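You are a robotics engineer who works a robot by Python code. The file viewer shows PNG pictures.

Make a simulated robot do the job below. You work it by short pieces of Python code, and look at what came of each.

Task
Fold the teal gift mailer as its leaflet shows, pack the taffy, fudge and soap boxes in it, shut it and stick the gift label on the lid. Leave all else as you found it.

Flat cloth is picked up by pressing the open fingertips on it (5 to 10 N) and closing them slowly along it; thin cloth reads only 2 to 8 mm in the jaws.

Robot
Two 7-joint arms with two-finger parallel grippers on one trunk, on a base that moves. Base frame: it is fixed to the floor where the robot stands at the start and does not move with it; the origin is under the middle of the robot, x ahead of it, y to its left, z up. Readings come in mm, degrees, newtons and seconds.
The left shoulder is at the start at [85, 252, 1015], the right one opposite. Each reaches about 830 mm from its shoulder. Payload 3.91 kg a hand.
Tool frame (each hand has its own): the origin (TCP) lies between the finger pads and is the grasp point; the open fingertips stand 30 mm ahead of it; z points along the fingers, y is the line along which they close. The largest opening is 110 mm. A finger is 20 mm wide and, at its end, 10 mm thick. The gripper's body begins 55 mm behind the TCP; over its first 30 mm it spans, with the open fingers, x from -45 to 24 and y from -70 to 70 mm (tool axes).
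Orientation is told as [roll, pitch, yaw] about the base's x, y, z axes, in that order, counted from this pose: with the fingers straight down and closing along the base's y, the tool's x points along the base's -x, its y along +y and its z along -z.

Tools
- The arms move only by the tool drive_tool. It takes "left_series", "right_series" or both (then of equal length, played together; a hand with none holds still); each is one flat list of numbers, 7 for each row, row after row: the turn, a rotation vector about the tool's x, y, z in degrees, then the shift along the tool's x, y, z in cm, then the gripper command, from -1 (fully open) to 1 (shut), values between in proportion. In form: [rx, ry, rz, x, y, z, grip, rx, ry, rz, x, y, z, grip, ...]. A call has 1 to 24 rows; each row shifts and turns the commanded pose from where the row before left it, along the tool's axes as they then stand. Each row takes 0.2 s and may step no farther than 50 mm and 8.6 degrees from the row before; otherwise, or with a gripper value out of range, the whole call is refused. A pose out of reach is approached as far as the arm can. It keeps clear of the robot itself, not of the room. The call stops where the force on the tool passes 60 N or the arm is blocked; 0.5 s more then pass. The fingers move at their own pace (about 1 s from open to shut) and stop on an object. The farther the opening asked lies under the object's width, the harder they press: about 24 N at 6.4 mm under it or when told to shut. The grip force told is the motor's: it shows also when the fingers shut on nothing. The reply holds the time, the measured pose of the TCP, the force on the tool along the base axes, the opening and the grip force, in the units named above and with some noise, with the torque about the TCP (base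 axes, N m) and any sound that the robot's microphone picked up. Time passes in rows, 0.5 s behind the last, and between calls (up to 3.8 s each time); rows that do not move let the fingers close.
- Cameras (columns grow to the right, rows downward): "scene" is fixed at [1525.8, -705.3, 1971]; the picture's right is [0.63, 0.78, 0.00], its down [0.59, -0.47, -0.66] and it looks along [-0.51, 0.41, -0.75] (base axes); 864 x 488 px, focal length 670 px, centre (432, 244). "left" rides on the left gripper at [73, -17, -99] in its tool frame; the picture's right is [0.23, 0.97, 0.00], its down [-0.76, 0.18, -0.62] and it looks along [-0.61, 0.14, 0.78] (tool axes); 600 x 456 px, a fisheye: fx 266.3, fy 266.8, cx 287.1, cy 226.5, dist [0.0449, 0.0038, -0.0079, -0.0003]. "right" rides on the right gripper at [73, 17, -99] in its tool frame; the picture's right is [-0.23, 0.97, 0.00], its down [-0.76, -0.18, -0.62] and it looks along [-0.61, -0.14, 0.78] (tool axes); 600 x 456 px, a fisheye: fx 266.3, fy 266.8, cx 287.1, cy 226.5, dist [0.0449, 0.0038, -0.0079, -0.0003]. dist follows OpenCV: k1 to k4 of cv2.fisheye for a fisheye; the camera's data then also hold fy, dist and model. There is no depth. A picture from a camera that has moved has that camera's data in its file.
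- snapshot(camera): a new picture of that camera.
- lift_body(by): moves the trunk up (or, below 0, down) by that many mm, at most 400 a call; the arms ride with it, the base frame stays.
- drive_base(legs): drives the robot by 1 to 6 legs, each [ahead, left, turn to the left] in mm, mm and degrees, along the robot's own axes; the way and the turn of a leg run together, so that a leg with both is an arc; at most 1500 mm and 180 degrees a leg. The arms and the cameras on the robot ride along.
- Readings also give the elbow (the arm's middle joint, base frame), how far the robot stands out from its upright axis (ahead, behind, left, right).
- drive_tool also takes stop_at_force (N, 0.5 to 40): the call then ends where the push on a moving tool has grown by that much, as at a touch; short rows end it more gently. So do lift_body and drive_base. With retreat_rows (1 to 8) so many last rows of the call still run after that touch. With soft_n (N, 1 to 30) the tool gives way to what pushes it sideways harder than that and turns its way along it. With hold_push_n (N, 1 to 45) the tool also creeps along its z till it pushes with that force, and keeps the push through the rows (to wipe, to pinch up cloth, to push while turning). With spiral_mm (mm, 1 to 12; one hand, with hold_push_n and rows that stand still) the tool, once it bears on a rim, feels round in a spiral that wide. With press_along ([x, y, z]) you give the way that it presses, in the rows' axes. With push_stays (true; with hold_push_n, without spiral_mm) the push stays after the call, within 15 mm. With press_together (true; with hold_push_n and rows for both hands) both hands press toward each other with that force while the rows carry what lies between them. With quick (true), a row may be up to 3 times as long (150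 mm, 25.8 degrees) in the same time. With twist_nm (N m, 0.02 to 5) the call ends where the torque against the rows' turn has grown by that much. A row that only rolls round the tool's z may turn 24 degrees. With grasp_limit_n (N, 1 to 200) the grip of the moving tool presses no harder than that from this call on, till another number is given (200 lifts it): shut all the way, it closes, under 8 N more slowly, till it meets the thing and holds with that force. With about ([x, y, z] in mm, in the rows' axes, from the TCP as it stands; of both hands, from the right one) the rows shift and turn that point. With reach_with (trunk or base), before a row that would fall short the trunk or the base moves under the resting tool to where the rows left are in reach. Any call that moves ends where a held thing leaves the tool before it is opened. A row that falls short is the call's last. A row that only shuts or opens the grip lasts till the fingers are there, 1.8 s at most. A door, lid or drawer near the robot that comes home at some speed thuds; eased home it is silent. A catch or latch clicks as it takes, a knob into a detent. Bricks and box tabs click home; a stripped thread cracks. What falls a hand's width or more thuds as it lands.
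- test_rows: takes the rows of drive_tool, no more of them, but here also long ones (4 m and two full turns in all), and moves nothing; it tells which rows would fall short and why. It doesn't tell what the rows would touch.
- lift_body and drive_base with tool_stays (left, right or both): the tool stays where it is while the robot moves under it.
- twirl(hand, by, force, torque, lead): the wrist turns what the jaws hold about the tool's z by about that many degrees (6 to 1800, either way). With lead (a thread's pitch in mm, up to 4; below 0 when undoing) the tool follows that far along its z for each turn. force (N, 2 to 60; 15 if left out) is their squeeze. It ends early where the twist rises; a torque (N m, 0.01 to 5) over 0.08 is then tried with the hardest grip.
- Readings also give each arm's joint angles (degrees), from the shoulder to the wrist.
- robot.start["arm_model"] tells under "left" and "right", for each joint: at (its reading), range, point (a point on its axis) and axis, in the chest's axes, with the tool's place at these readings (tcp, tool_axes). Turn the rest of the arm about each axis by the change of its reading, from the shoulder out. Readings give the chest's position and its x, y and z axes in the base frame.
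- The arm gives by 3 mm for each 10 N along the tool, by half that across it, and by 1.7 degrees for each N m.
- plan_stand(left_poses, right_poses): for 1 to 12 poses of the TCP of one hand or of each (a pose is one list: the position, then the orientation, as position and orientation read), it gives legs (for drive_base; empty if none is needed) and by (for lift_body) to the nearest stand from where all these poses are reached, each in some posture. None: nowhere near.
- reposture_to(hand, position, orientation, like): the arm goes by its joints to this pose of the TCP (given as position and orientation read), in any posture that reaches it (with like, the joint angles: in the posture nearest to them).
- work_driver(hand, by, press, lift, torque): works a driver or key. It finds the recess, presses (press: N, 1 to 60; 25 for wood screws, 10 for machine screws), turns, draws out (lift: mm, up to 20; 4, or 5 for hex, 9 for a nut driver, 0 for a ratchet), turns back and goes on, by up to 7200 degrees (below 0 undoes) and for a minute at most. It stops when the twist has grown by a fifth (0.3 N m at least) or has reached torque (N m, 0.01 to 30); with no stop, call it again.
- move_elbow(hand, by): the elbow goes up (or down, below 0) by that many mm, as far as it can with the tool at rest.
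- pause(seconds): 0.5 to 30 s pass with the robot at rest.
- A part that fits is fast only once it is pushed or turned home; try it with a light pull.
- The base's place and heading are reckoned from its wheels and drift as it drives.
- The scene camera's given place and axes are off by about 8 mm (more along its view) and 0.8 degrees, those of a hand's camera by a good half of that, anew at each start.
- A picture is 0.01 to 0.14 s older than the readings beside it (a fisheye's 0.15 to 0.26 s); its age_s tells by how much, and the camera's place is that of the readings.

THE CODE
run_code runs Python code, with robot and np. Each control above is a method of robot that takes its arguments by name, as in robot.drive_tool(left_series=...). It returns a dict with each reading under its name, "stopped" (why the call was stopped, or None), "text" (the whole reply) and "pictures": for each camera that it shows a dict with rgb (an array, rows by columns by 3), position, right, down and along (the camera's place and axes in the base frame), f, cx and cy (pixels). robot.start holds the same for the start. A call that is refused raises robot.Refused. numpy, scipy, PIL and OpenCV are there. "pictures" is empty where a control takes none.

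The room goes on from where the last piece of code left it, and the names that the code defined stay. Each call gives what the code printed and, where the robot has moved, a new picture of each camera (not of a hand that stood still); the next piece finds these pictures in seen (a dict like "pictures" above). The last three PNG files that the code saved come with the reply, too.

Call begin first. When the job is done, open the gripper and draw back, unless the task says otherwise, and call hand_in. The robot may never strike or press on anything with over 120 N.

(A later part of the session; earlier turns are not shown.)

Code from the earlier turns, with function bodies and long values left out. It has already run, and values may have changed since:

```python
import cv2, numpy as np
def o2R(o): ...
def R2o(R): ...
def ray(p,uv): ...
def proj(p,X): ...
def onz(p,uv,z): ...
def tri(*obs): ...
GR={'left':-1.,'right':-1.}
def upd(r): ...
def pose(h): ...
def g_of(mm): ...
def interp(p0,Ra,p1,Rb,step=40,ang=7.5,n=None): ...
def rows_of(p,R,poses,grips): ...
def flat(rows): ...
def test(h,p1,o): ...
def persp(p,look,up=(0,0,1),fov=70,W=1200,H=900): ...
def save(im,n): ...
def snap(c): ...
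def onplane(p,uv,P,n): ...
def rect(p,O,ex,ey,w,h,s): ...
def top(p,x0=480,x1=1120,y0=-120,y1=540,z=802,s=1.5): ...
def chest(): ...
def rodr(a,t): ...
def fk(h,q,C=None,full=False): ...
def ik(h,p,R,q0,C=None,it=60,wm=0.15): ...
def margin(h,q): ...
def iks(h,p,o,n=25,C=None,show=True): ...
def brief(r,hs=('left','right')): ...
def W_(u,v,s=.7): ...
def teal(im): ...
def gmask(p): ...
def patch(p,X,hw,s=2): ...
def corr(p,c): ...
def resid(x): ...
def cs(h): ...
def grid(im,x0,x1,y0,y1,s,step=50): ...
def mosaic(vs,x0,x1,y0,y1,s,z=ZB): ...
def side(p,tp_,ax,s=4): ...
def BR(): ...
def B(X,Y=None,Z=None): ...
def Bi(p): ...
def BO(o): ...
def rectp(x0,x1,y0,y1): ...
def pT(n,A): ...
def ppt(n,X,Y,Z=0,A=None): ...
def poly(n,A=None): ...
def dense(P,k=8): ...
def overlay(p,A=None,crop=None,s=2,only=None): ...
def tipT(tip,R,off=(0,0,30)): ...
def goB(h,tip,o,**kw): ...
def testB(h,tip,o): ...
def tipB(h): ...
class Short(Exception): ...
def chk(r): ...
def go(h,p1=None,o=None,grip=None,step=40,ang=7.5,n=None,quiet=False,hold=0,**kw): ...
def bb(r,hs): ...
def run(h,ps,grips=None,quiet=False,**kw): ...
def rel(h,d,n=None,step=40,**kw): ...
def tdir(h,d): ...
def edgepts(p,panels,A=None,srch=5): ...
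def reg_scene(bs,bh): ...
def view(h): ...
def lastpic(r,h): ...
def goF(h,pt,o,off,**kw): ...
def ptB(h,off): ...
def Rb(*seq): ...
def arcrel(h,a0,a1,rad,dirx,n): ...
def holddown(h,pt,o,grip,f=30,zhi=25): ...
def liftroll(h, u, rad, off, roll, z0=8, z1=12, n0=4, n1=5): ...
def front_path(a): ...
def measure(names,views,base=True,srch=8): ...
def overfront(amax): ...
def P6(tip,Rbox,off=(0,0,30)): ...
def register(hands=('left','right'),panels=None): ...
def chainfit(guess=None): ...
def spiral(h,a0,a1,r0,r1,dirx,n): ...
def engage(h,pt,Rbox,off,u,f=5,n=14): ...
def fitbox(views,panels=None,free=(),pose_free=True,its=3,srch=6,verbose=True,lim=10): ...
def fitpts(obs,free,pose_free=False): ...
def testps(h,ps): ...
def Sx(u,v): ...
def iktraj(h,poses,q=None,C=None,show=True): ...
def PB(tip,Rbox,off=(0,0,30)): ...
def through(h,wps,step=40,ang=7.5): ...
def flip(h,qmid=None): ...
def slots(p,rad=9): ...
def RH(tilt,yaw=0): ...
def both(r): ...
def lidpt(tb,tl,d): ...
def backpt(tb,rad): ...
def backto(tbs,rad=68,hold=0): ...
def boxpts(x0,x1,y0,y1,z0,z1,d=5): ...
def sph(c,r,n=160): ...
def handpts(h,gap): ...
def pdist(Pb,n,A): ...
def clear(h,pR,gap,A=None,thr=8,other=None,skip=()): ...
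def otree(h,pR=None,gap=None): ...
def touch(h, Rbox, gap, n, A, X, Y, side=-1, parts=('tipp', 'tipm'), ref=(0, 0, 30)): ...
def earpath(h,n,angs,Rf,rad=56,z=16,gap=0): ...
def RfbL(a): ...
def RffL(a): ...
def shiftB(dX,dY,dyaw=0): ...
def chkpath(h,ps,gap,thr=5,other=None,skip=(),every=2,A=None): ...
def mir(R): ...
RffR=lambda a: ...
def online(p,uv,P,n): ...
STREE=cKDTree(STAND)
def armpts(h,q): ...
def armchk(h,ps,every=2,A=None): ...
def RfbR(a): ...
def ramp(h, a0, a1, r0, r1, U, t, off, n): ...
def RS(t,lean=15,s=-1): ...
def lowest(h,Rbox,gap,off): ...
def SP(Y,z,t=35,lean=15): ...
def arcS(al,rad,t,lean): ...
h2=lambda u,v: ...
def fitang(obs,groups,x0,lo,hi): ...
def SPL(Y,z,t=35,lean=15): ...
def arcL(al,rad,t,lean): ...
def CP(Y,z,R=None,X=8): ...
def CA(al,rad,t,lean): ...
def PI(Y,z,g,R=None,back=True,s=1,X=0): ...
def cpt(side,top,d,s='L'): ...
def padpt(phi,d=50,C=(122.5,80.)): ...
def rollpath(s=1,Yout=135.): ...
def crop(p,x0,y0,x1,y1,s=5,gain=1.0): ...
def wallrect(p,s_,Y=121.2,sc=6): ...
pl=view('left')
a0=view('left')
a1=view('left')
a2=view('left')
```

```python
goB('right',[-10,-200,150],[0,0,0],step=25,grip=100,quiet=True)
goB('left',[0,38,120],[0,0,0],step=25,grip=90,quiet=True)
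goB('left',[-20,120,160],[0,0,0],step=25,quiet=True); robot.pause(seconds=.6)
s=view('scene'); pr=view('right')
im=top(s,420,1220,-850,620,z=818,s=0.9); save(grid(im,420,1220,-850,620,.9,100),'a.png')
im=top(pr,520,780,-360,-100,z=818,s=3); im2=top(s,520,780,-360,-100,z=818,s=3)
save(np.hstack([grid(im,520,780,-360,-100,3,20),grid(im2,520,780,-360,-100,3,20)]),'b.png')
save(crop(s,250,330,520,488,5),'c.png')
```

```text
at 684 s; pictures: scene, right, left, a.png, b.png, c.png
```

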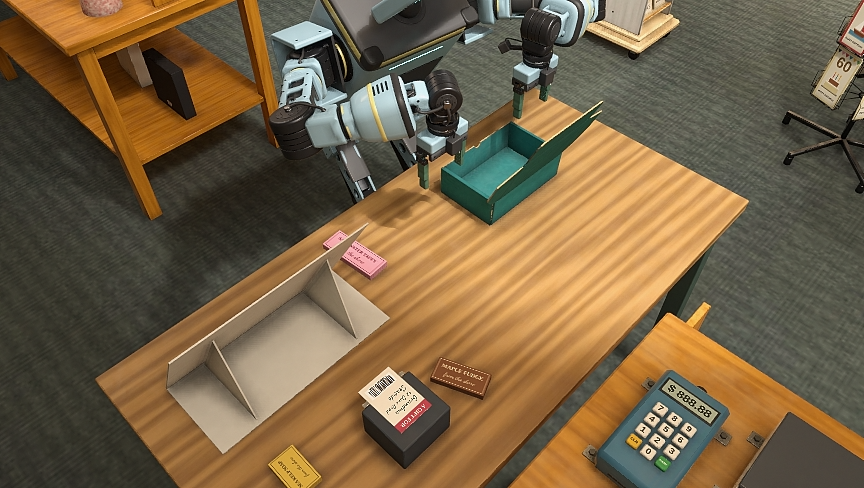

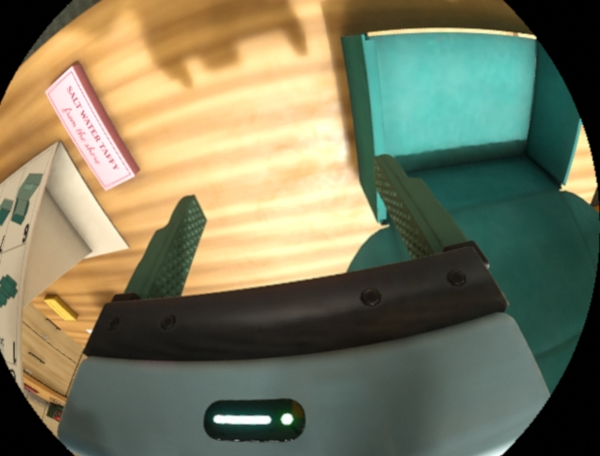

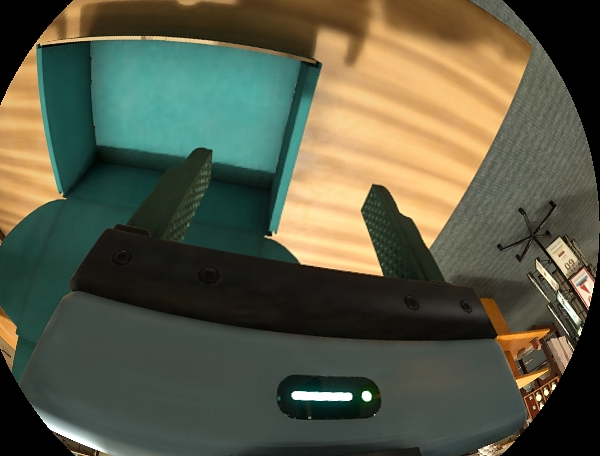

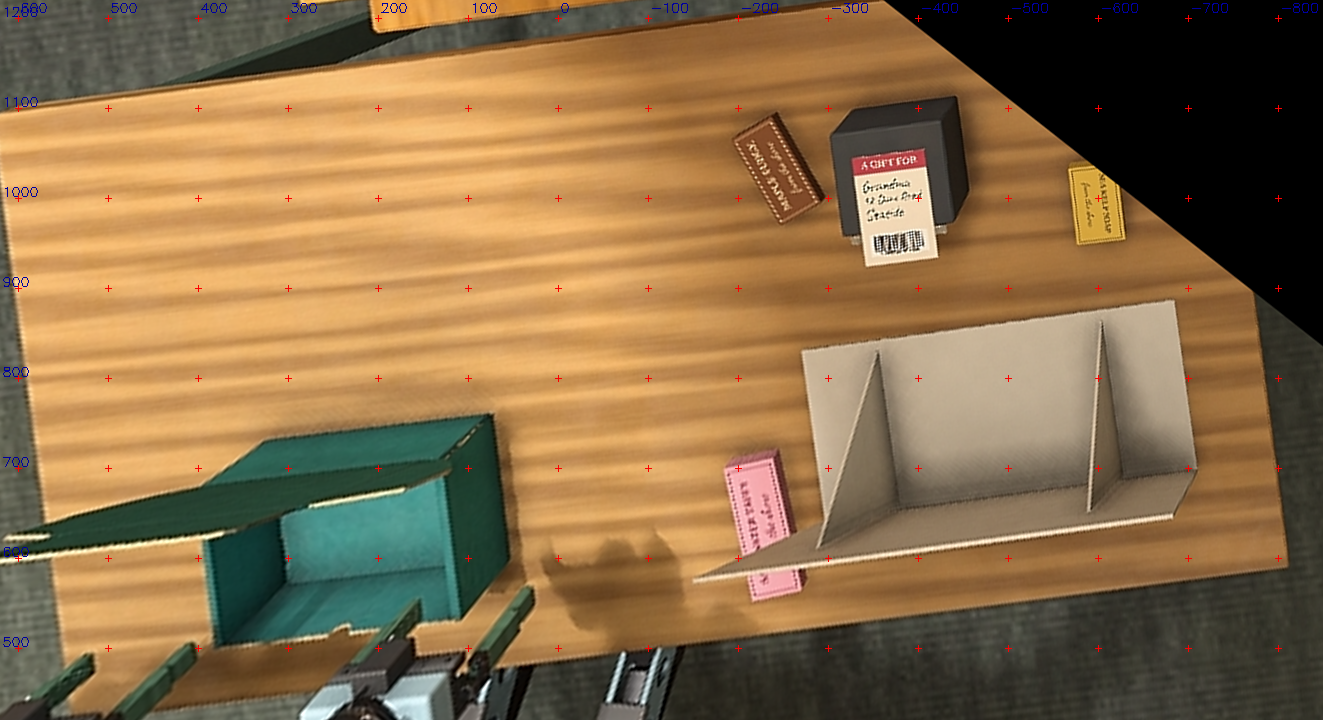

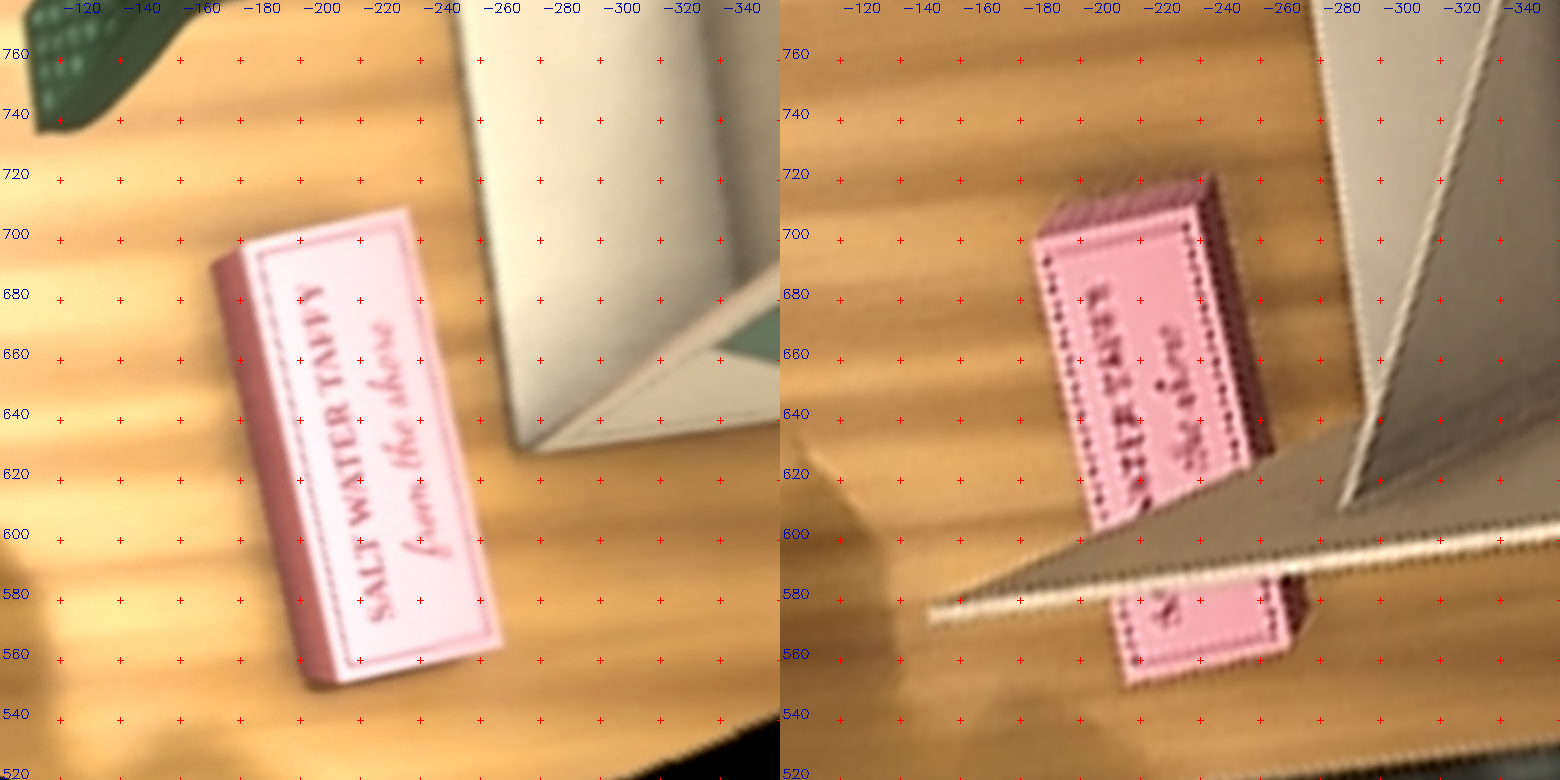

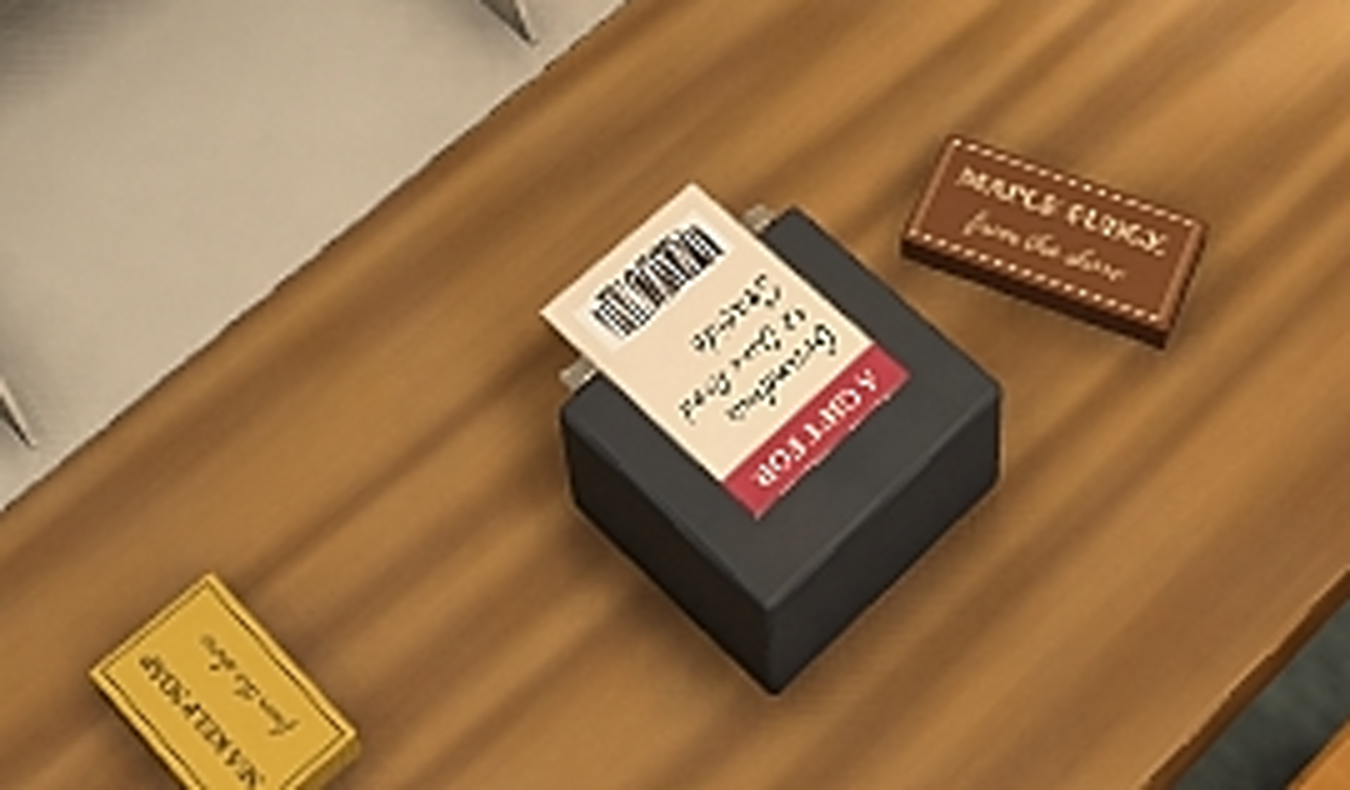

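```python
def W(tip,R): return (tipT(np.array(tip,float),R),R)
def RW(yaw,lean=0,tilt=0): return Rb(('x',tilt),('y',-lean),('z',yaw))
def handstand(h,ps,gap,every=2):
    m=999
    for p,R in ps[::every]+ps[-1:]:
        m=min(m,STREE.query(np.vstack(list(handpts(h,gap).values()))@R.T+p)[0].min())
    return round(m)
Rt=RW(11.9)
ps=through('right',[W([620,-215,930],Rt),W([625,-226,870],Rt)],step=25)
ps2=through('right',[W([620,-215,930],Rt),W([625,-226,806],Rt)],step=25)
print(handstand('right',ps2,76),armchk('right',ps2),testps('right',ps2))
GR['right']=g_of(76)
run('right',ps); robot.pause(seconds=.6)
pr2=view('right')
save(np.hstack([grid(top(pr2,520,740,-320,-140,z=z,s=4),520,740,-320,-140,4,20) for z in (820,)]+[grid(top(pr,520,740,-320,-140,z=820,s=4),520,740,-320,-140,4,20)]),'b.png')
```

```text
13 {'stand': 67, 'table': 144, 'box': 175, 'margin': 8} every row is in reach
t=687.2 | R tipB=[ -76.9 -424.8   72.6] o=[-0.1  0.1  5.2] F=[0.3, 0.6, 0.4] M=[-0.02, -0.05, 0.01] gap=76.2 gf=0.1
at 688 s; pictures: scene, right, b.png
```

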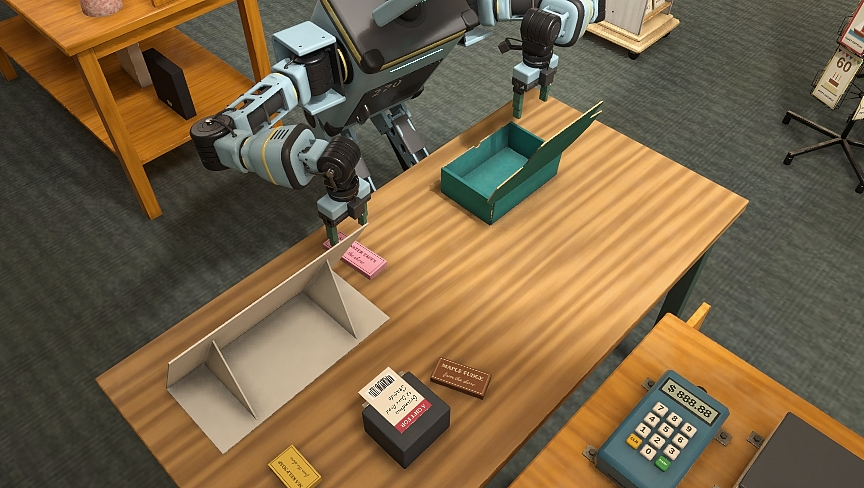

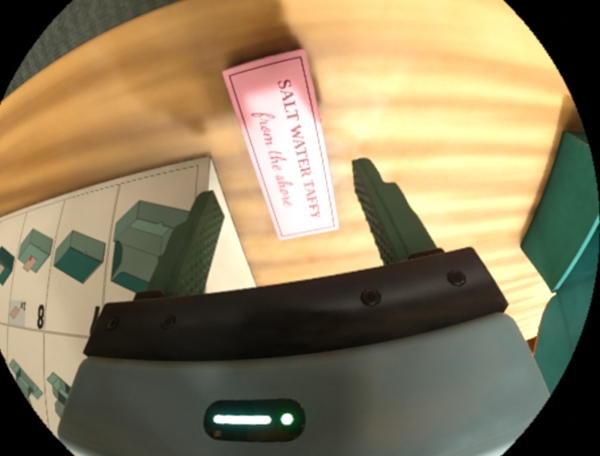

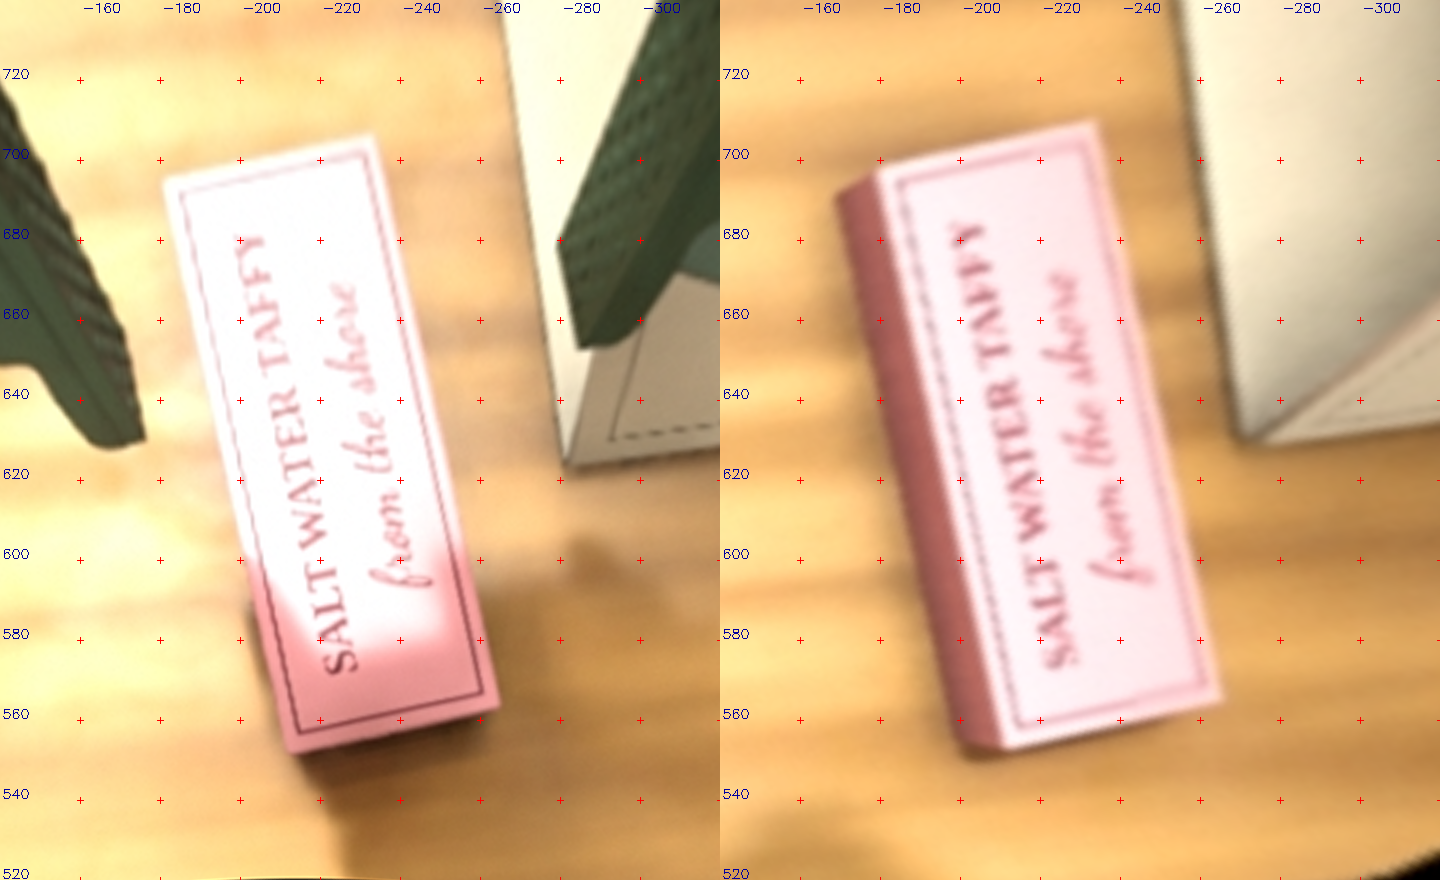

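```python
Rt=RW(12.5)
ps=through('right',[W([625,-223.3,845],Rt)],step=15); GR['right']=g_of(68)
print(handstand('right',[W([625,-223.3,805],Rt)],68))
run('right',ps+ps[-1:],quiet=True)
r0=robot.pause(seconds=1.0); print(r0['right_contact_force'],r0.get('right_mean force'))
r=run('right',through('right',[W([625,-223.3,805],Rt)],step=5),stop_at_force=4)
if not r['stopped']:
    r=run('right',[pose('right')]*5,g_of(46))
    r=run('right',through('right',[W([615,-215,830],Rt)],step=8))
    r1=upd(robot.pause(seconds=1.5)); print(r1['right_contact_force'],r1.get('right_mean force'))
```

```text
18
[0.9, -0.3, -0.3] [0.17, -0.04, -0.41]
t=691.5 | R tipB=[ -75.5 -419.9    4.8] o=[0. 0. 6.] F=[-0.5, -0.2, 0.0] M=[0.02, -0.01, -0.01] gap=68.4 gf=0.1
t=693.3 | R tipB=[ -75.5 -420.     4.9] o=[-0.1  0.   6. ] F=[0.4, -0.2, 0.6] M=[-0.07, 0.02, -0.04] gap=55.5 gf=21.9
t=694.5 | R tipB=[ -86.1 -413.8   31. ] o=[-0.1  0.   6. ] F=[0.2, 0.8, -1.7] M=[0.05, 0.03, 0.01] gap=55.5 gf=22.1
[0.5, 0.6, -0.8] [-0.05, 0.27, -1.06]
at 696 s; pictures: scene, right
```

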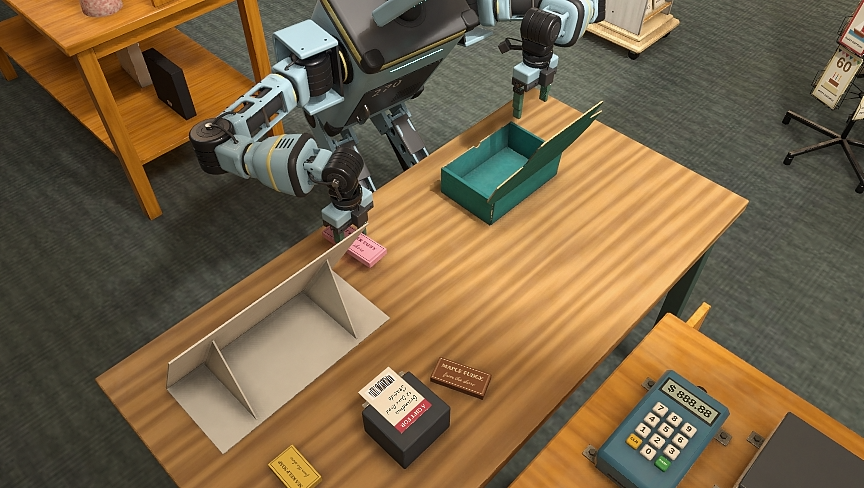

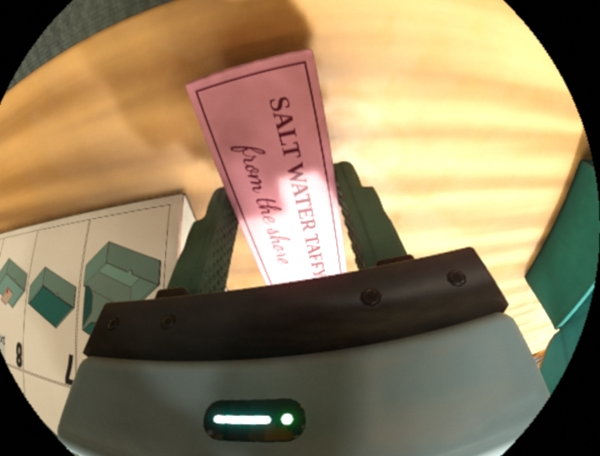

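```python
goB('left',[-30,290,170],[0,0,0],step=30,quiet=True)
R90=Rb(('z',90))
ps=through('right',[W([600,-170,900],Rt),W([600,-60,930],RW(50)),PB([0,-4,130],R90),PB([14,-4,100],R90)],step=25,ang=6)
print(handstand('right',ps,56),armchk('right',ps),chkpath('right',ps+[PB([14,-4,z],R90) for z in (60,60,30,30,8)],56,thr=10,other=otree('left'),skip=('base','table')),testps('right',ps))
run('right',ps); robot.pause(seconds=.5)
save(overlay(view('right')),'a.png')
```

```text
54 {'stand': 104, 'table': 157, 'box': 106, 'margin': 11} {} every row is in reach
t=702.9 | R tipB=[ 11.7  -3.8 100.2] o=[-0.2  0.  90.2] F=[0.6, 0.7, -0.9] M=[-0.01, 0.01, 0.02] gap=55.5 gf=22.3
at 703 s; pictures: scene, right, left, a.png
```

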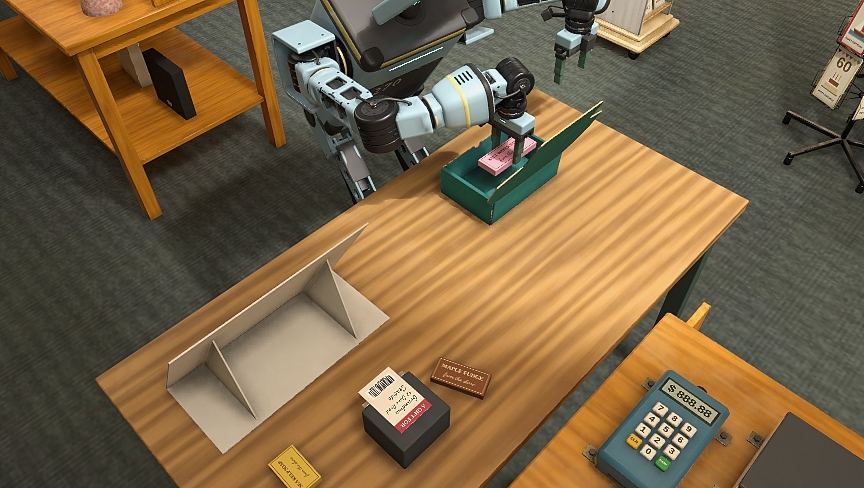

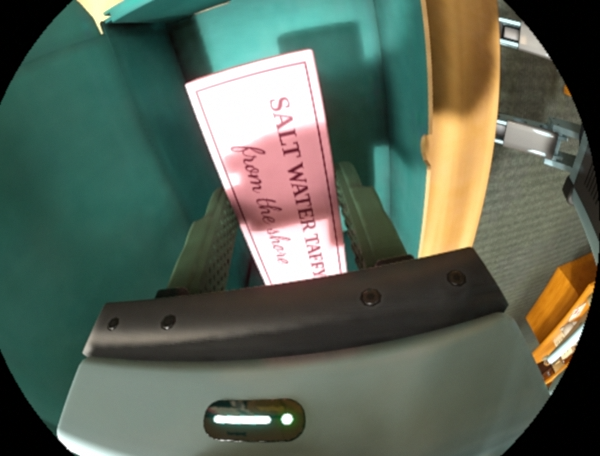

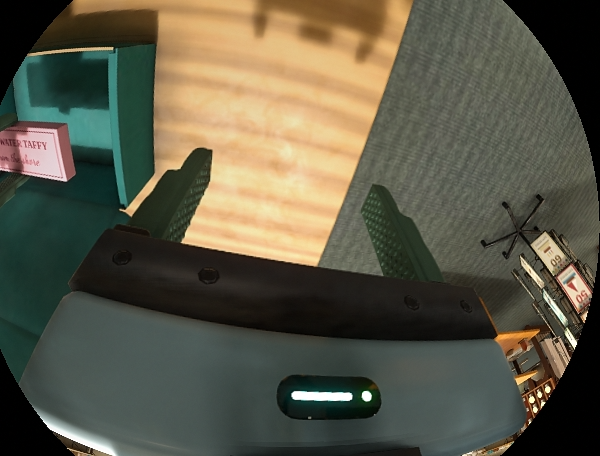

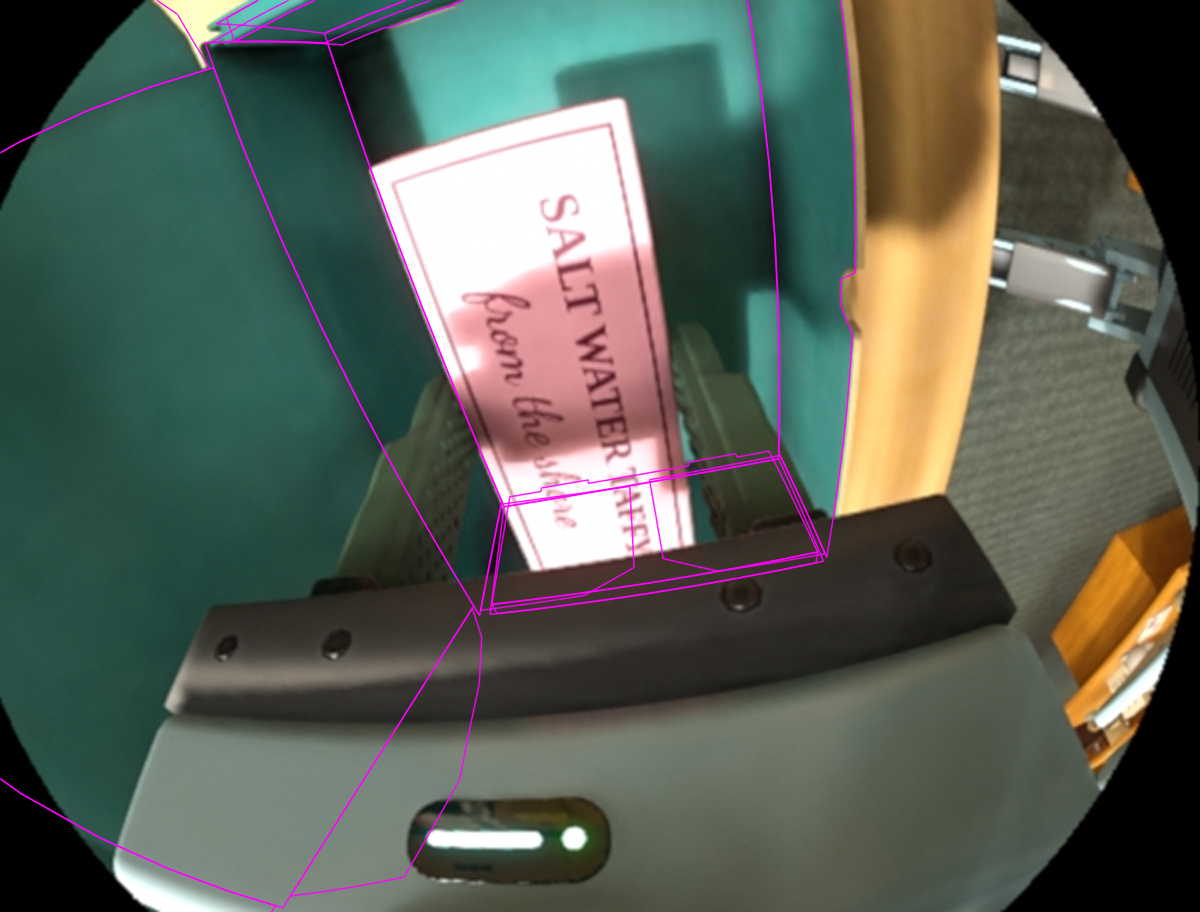

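```python
r=run('right',through('right',[PB([14,-4,16],R90)],step=10),quiet=True)
r=rel('right',[0,0,-14],step=1.5,stop_at_force=3)
r=run('right',[pose('right')]*4,g_of(68))
r=run('right',through('right',[PB([13,-4,40],R90)],step=10),quiet=True)
GR['right']=g_of(0)
r=run('right',through('right',[PB([-32,0,40],R90)],step=10),quiet=True)
r=run('right',through('right',[PB([-32,0,10],R90)],step=8),stop_at_force=4)
r=run('right',through('right',[PB([11,0,10],R90)],step=4),stop_at_force=4)
r=run('right',through('right',[PB([0,0,12],R90),PB([-5,0,130],R90)],step=20),quiet=True); robot.pause(seconds=.5)
p=view('right'); save(overlay(p),'a.png'); save(overlay(view('scene'),crop=(370,20,720,320),s=3),'b.png')
```

```text
t=707.5 | R tipB=[15.  -3.   7.6] o=[-0.2  0.  90.2] F=[0.5, -0.7, 0.7] M=[-0.04, 0.0, 0.01] gap=55.5 gf=21.7
   >> stopped in row 7 (right hand): touch
t=708.6 | R tipB=[15.  -3.   7.6] o=[-0.2  0.  90.2] F=[0.0, 0.0, 0.5] M=[0.0, 0.01, 0.01] gap=68.3 gf=0.1
t=712.8 | R tipB=[-31.7   0.1  10. ] o=[ 0.2  0.  90.4] F=[0.0, -0.8, -0.7] M=[-0.01, 0.02, -0.01] gap=0.1 gf=19.2
t=715.4 | R tipB=[ 9.9  0.2 10.9] o=[-0.2 -0.1 90.1] F=[-0.1, -0.8, 0.2] M=[-0.02, -0.02, 0.01] gap=0.1 gf=19.0
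at 718 s; pictures: scene, right, a.png, b.png
```

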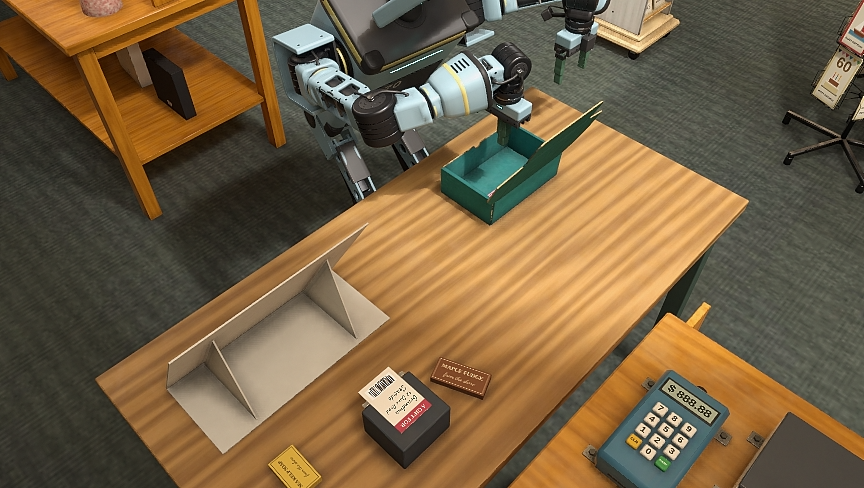

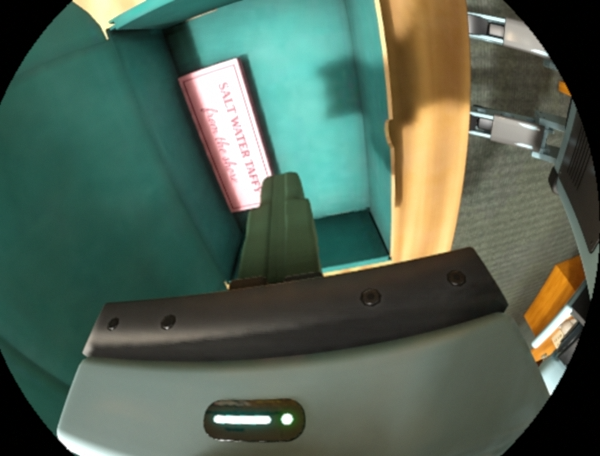

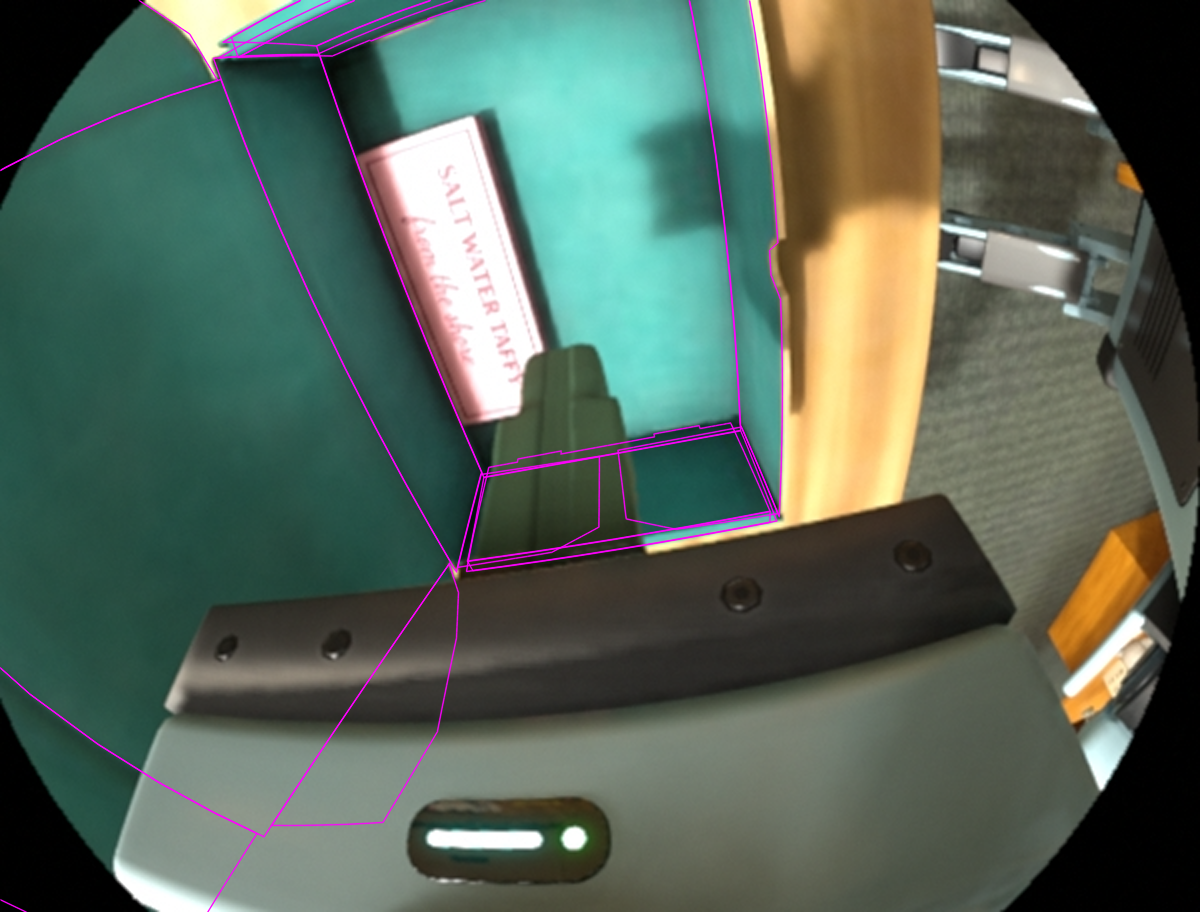

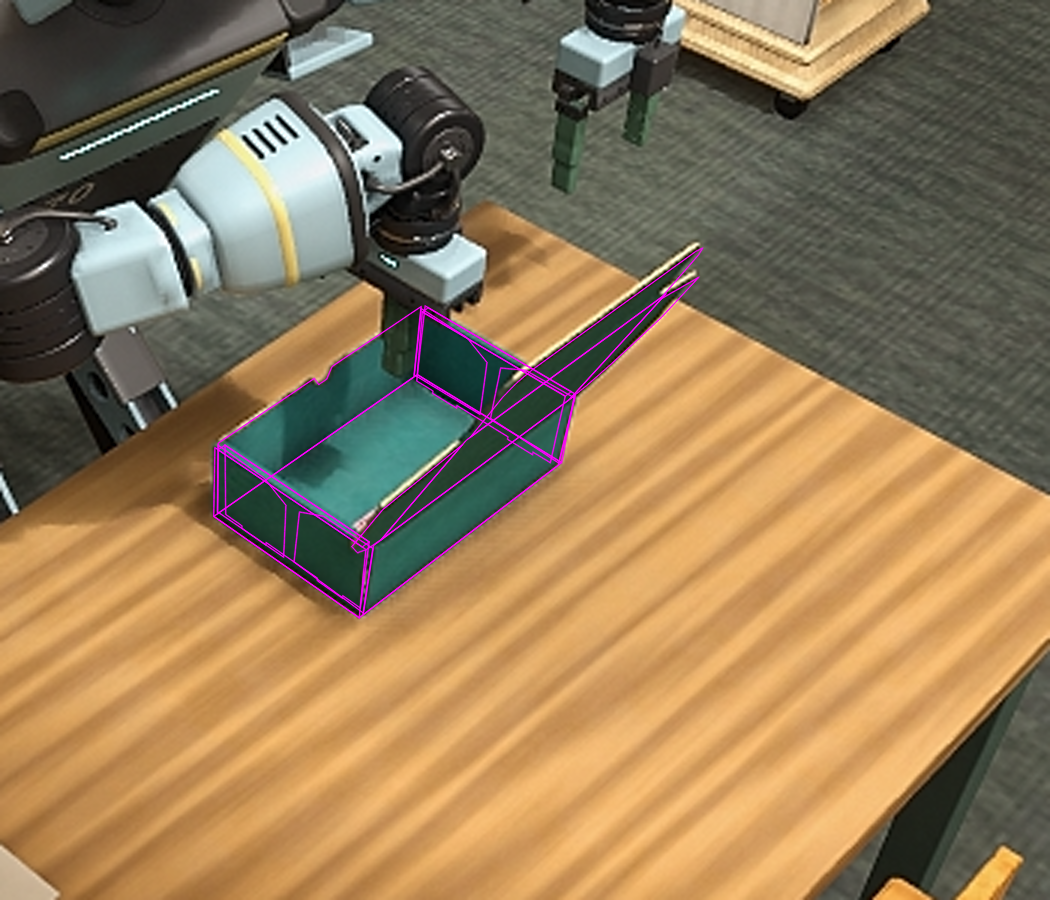

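```python
Ra=RW(100,0,-15)@np.eye(3)
Ra=Rb(('y',-25),('z',100))
ps=through('right',[PB([-40,-150,150],R90),W([520,-100,900],Rb(('y',-10),('z',100))),W([470,-130,870],Ra)],step=25,ang=6)
GR['right']=g_of(110)
print(handstand('right',ps,110),armchk('right',ps),testps('right',ps))
print(np.round(iktraj('right',ps[::3],show=False)[-1]))
```

```text
182 {'stand': 186, 'table': 151, 'box': 140, 'margin': 10} every row is in reach
[123.  81. -70. 133. 114. -93. -45.]
at 718 s; pictures: scene
```

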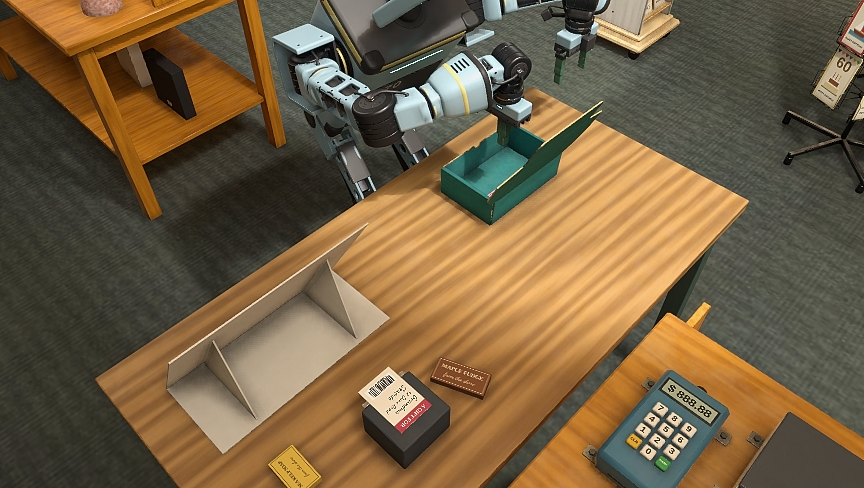

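```python
run('right',ps); robot.pause(seconds=.6)
v1=view('right')
ps=through('right',[W([470,-330,860],Rb(('y',-25),('z',110)))],step=25,ang=6)
print(handstand('right',ps,110),armchk('right',ps),testps('right',ps))
run('right',ps); robot.pause(seconds=.6)
v2=view('right')
save(crop(v1,0,0,600,330,2,1.3),'a.png'); save(crop(v2,0,0,600,330,2,1.3),'b.png')
print(robot.start['text'])
```

```text
t=721.8 | R tipB=[-221.4 -310.9   69.8] o=[ -0.1 -24.7  93.3] F=[0.1, -0.5, -0.3] M=[-0.01, 0.01, -0.01] gap=109.9 gf=0.1
113 {'stand': 193, 'table': 162, 'box': 318, 'margin': 13} every row is in reach
t=724.4 | R tipB=[-242.  -509.3   59.2] o=[  0.3 -25.4 103.6] F=[1.0, -0.2, -0.4] M=[0.0, 0.02, -0.01] gap=109.9 gf=0.0
time_s: 0.0
left_position: [478.2, 336.8, 1013.8]
left_orientation: [0.0, -0.1, 0.1]
left_contact_force: [-0.5, 0.1, 0.5]
left_moment: [-0.03, 0.0, 0.0]
left_finger_gap: 110.0
left_grip_force: 0.1
left_joint angles: [137.6, 59.1, -73.2, 103.2, -76.2, 115.2, -131.7]
left_elbow: [278.9, 521.4, 1067.1]
right_position: [421.1, -413.4, 935.4]
right_orientation: [0.0, -0.1, 0.1]
right_contact_force: [0.9, 0.1, 0.0]
right_moment: [0.0, -0.03, 0.01]
right_finger_gap: 110.0
right_grip_force: 0.0
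right_joint angles: [12.2, 107.6, 32.6, 116.2, 108.4, -90.6, 34.6]
right_elbow: [152.0, -564.7, 1116.2]
trunk travel left (down, up): [-275.0, 239.0]
robot x, y, heading: [0.6, 1.8, -0.0]
stands out: [531.0, 319.0, 597.0, 641.0]
chest position: [67.2, -0.1, 1027.6]
chest axes: [[0.82, 0.0, -0.5723], [0.0, 1.0, 0.0], [0.5723, 0.0, 0.82]]
at 725 s; pictures: scene, right, a.png, b.png
```

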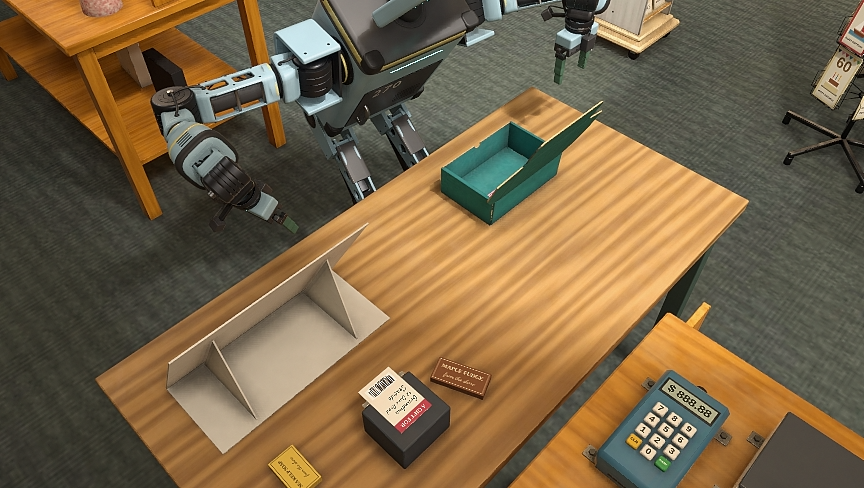

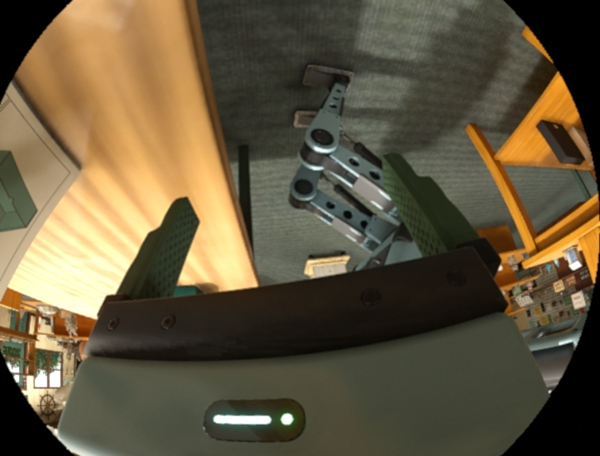

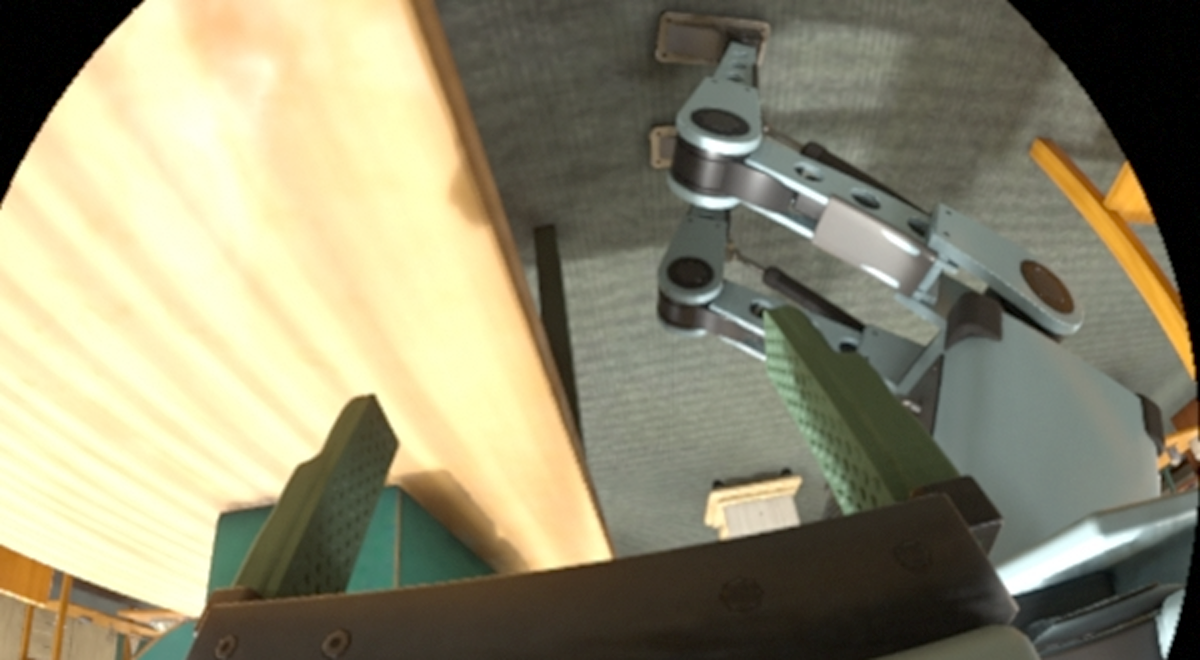

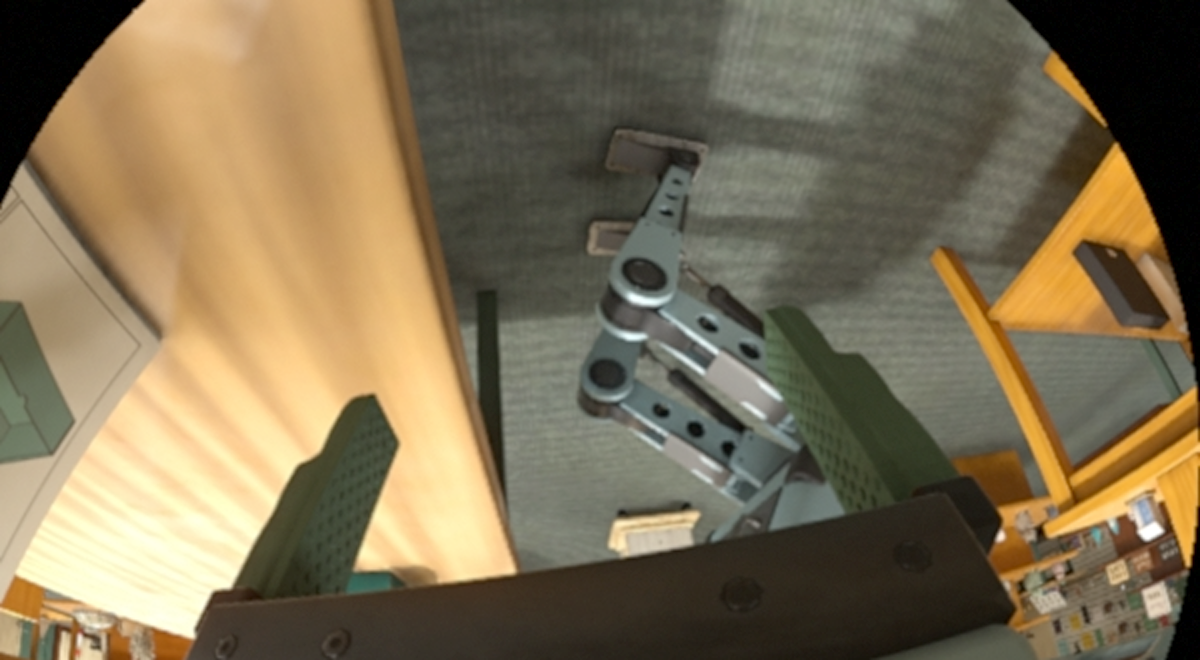

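```python
bx_=np.array([148,193,0.])
for n,a,b in[('kneeR',(720,121),(645,273)),('kneeL',(690,272),(607,373)),('toeR',(660,35),(610,150)),('toeL',(652,147),(589,238)),('thighR hole',(808,173),(708,324)),('leg foot',(545,228),(487,293))]:
    X,e=tri((v1,h2(*a)),(v2,h2(*b))); print(n,np.round(X-bx_),e)
def ony(p,uv,y): o,d=ray(p,uv); return o+d*(y-o[1])/d[1]
print('hip',np.round(ony(v1,h2(1047,287),193-150)-bx_))
s=view('scene')
X,e=tri((v1,h2(965,320)),(s,(331,131))); print('belly corner',np.round(X-bx_),e)
X,e=tri((v1,h2(1150,420)),(s,(305,119))); print('rear corner',np.round(X-bx_),e)
save(crop(s,260,0,520,220,5),'a.png')
Rf=RW(25)
print(robot.plan_stand(right_poses=[[1033,-243,836,0,0,25]])['text'])
print(robot.plan_stand(left_poses=[[1033,-243,836,0,0,25]])['text'])
print(robot.plan_stand(right_poses=[[995,-600,836,0,0,5]])['text'])
print(robot.plan_stand(left_poses=[[995,-600,836,0,0,5]])['text'])
```

```text
kneeR [ 124. -172.  436.] [0.5, 0.5]
kneeL [131.  52. 439.] [0.3, 0.3]
toeR [ 110. -146.   76.] [0.6, 0.6]
toeL [109.  76.  67.] [1.2, 1.2]
thighR hole [  43. -151.  503.] [0.5, 0.5]
leg foot [319. 268.  45.] [0.7, 0.7]
hip [-191. -150.  664.]
belly corner [  -5. -178.  735.] [3.3, 3.3]
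rear corner [  90. -311.  903.] [11.1, 11.1]
legs: [[225.0, -150.0, 0.0], [0.0, 0.0, 15.0]]
by: 0.0
legs: [[225.0, -450.0, 0.0], [0.0, 0.0, -30.0]]
by: 100.0
legs: [[300.0, -375.0, 0.0]]
by: 100.0
legs: [[225.0, -675.0, 0.0], [0.0, 0.0, -30.0]]
by: 0.0
at 725 s; pictures: scene, a.png
```

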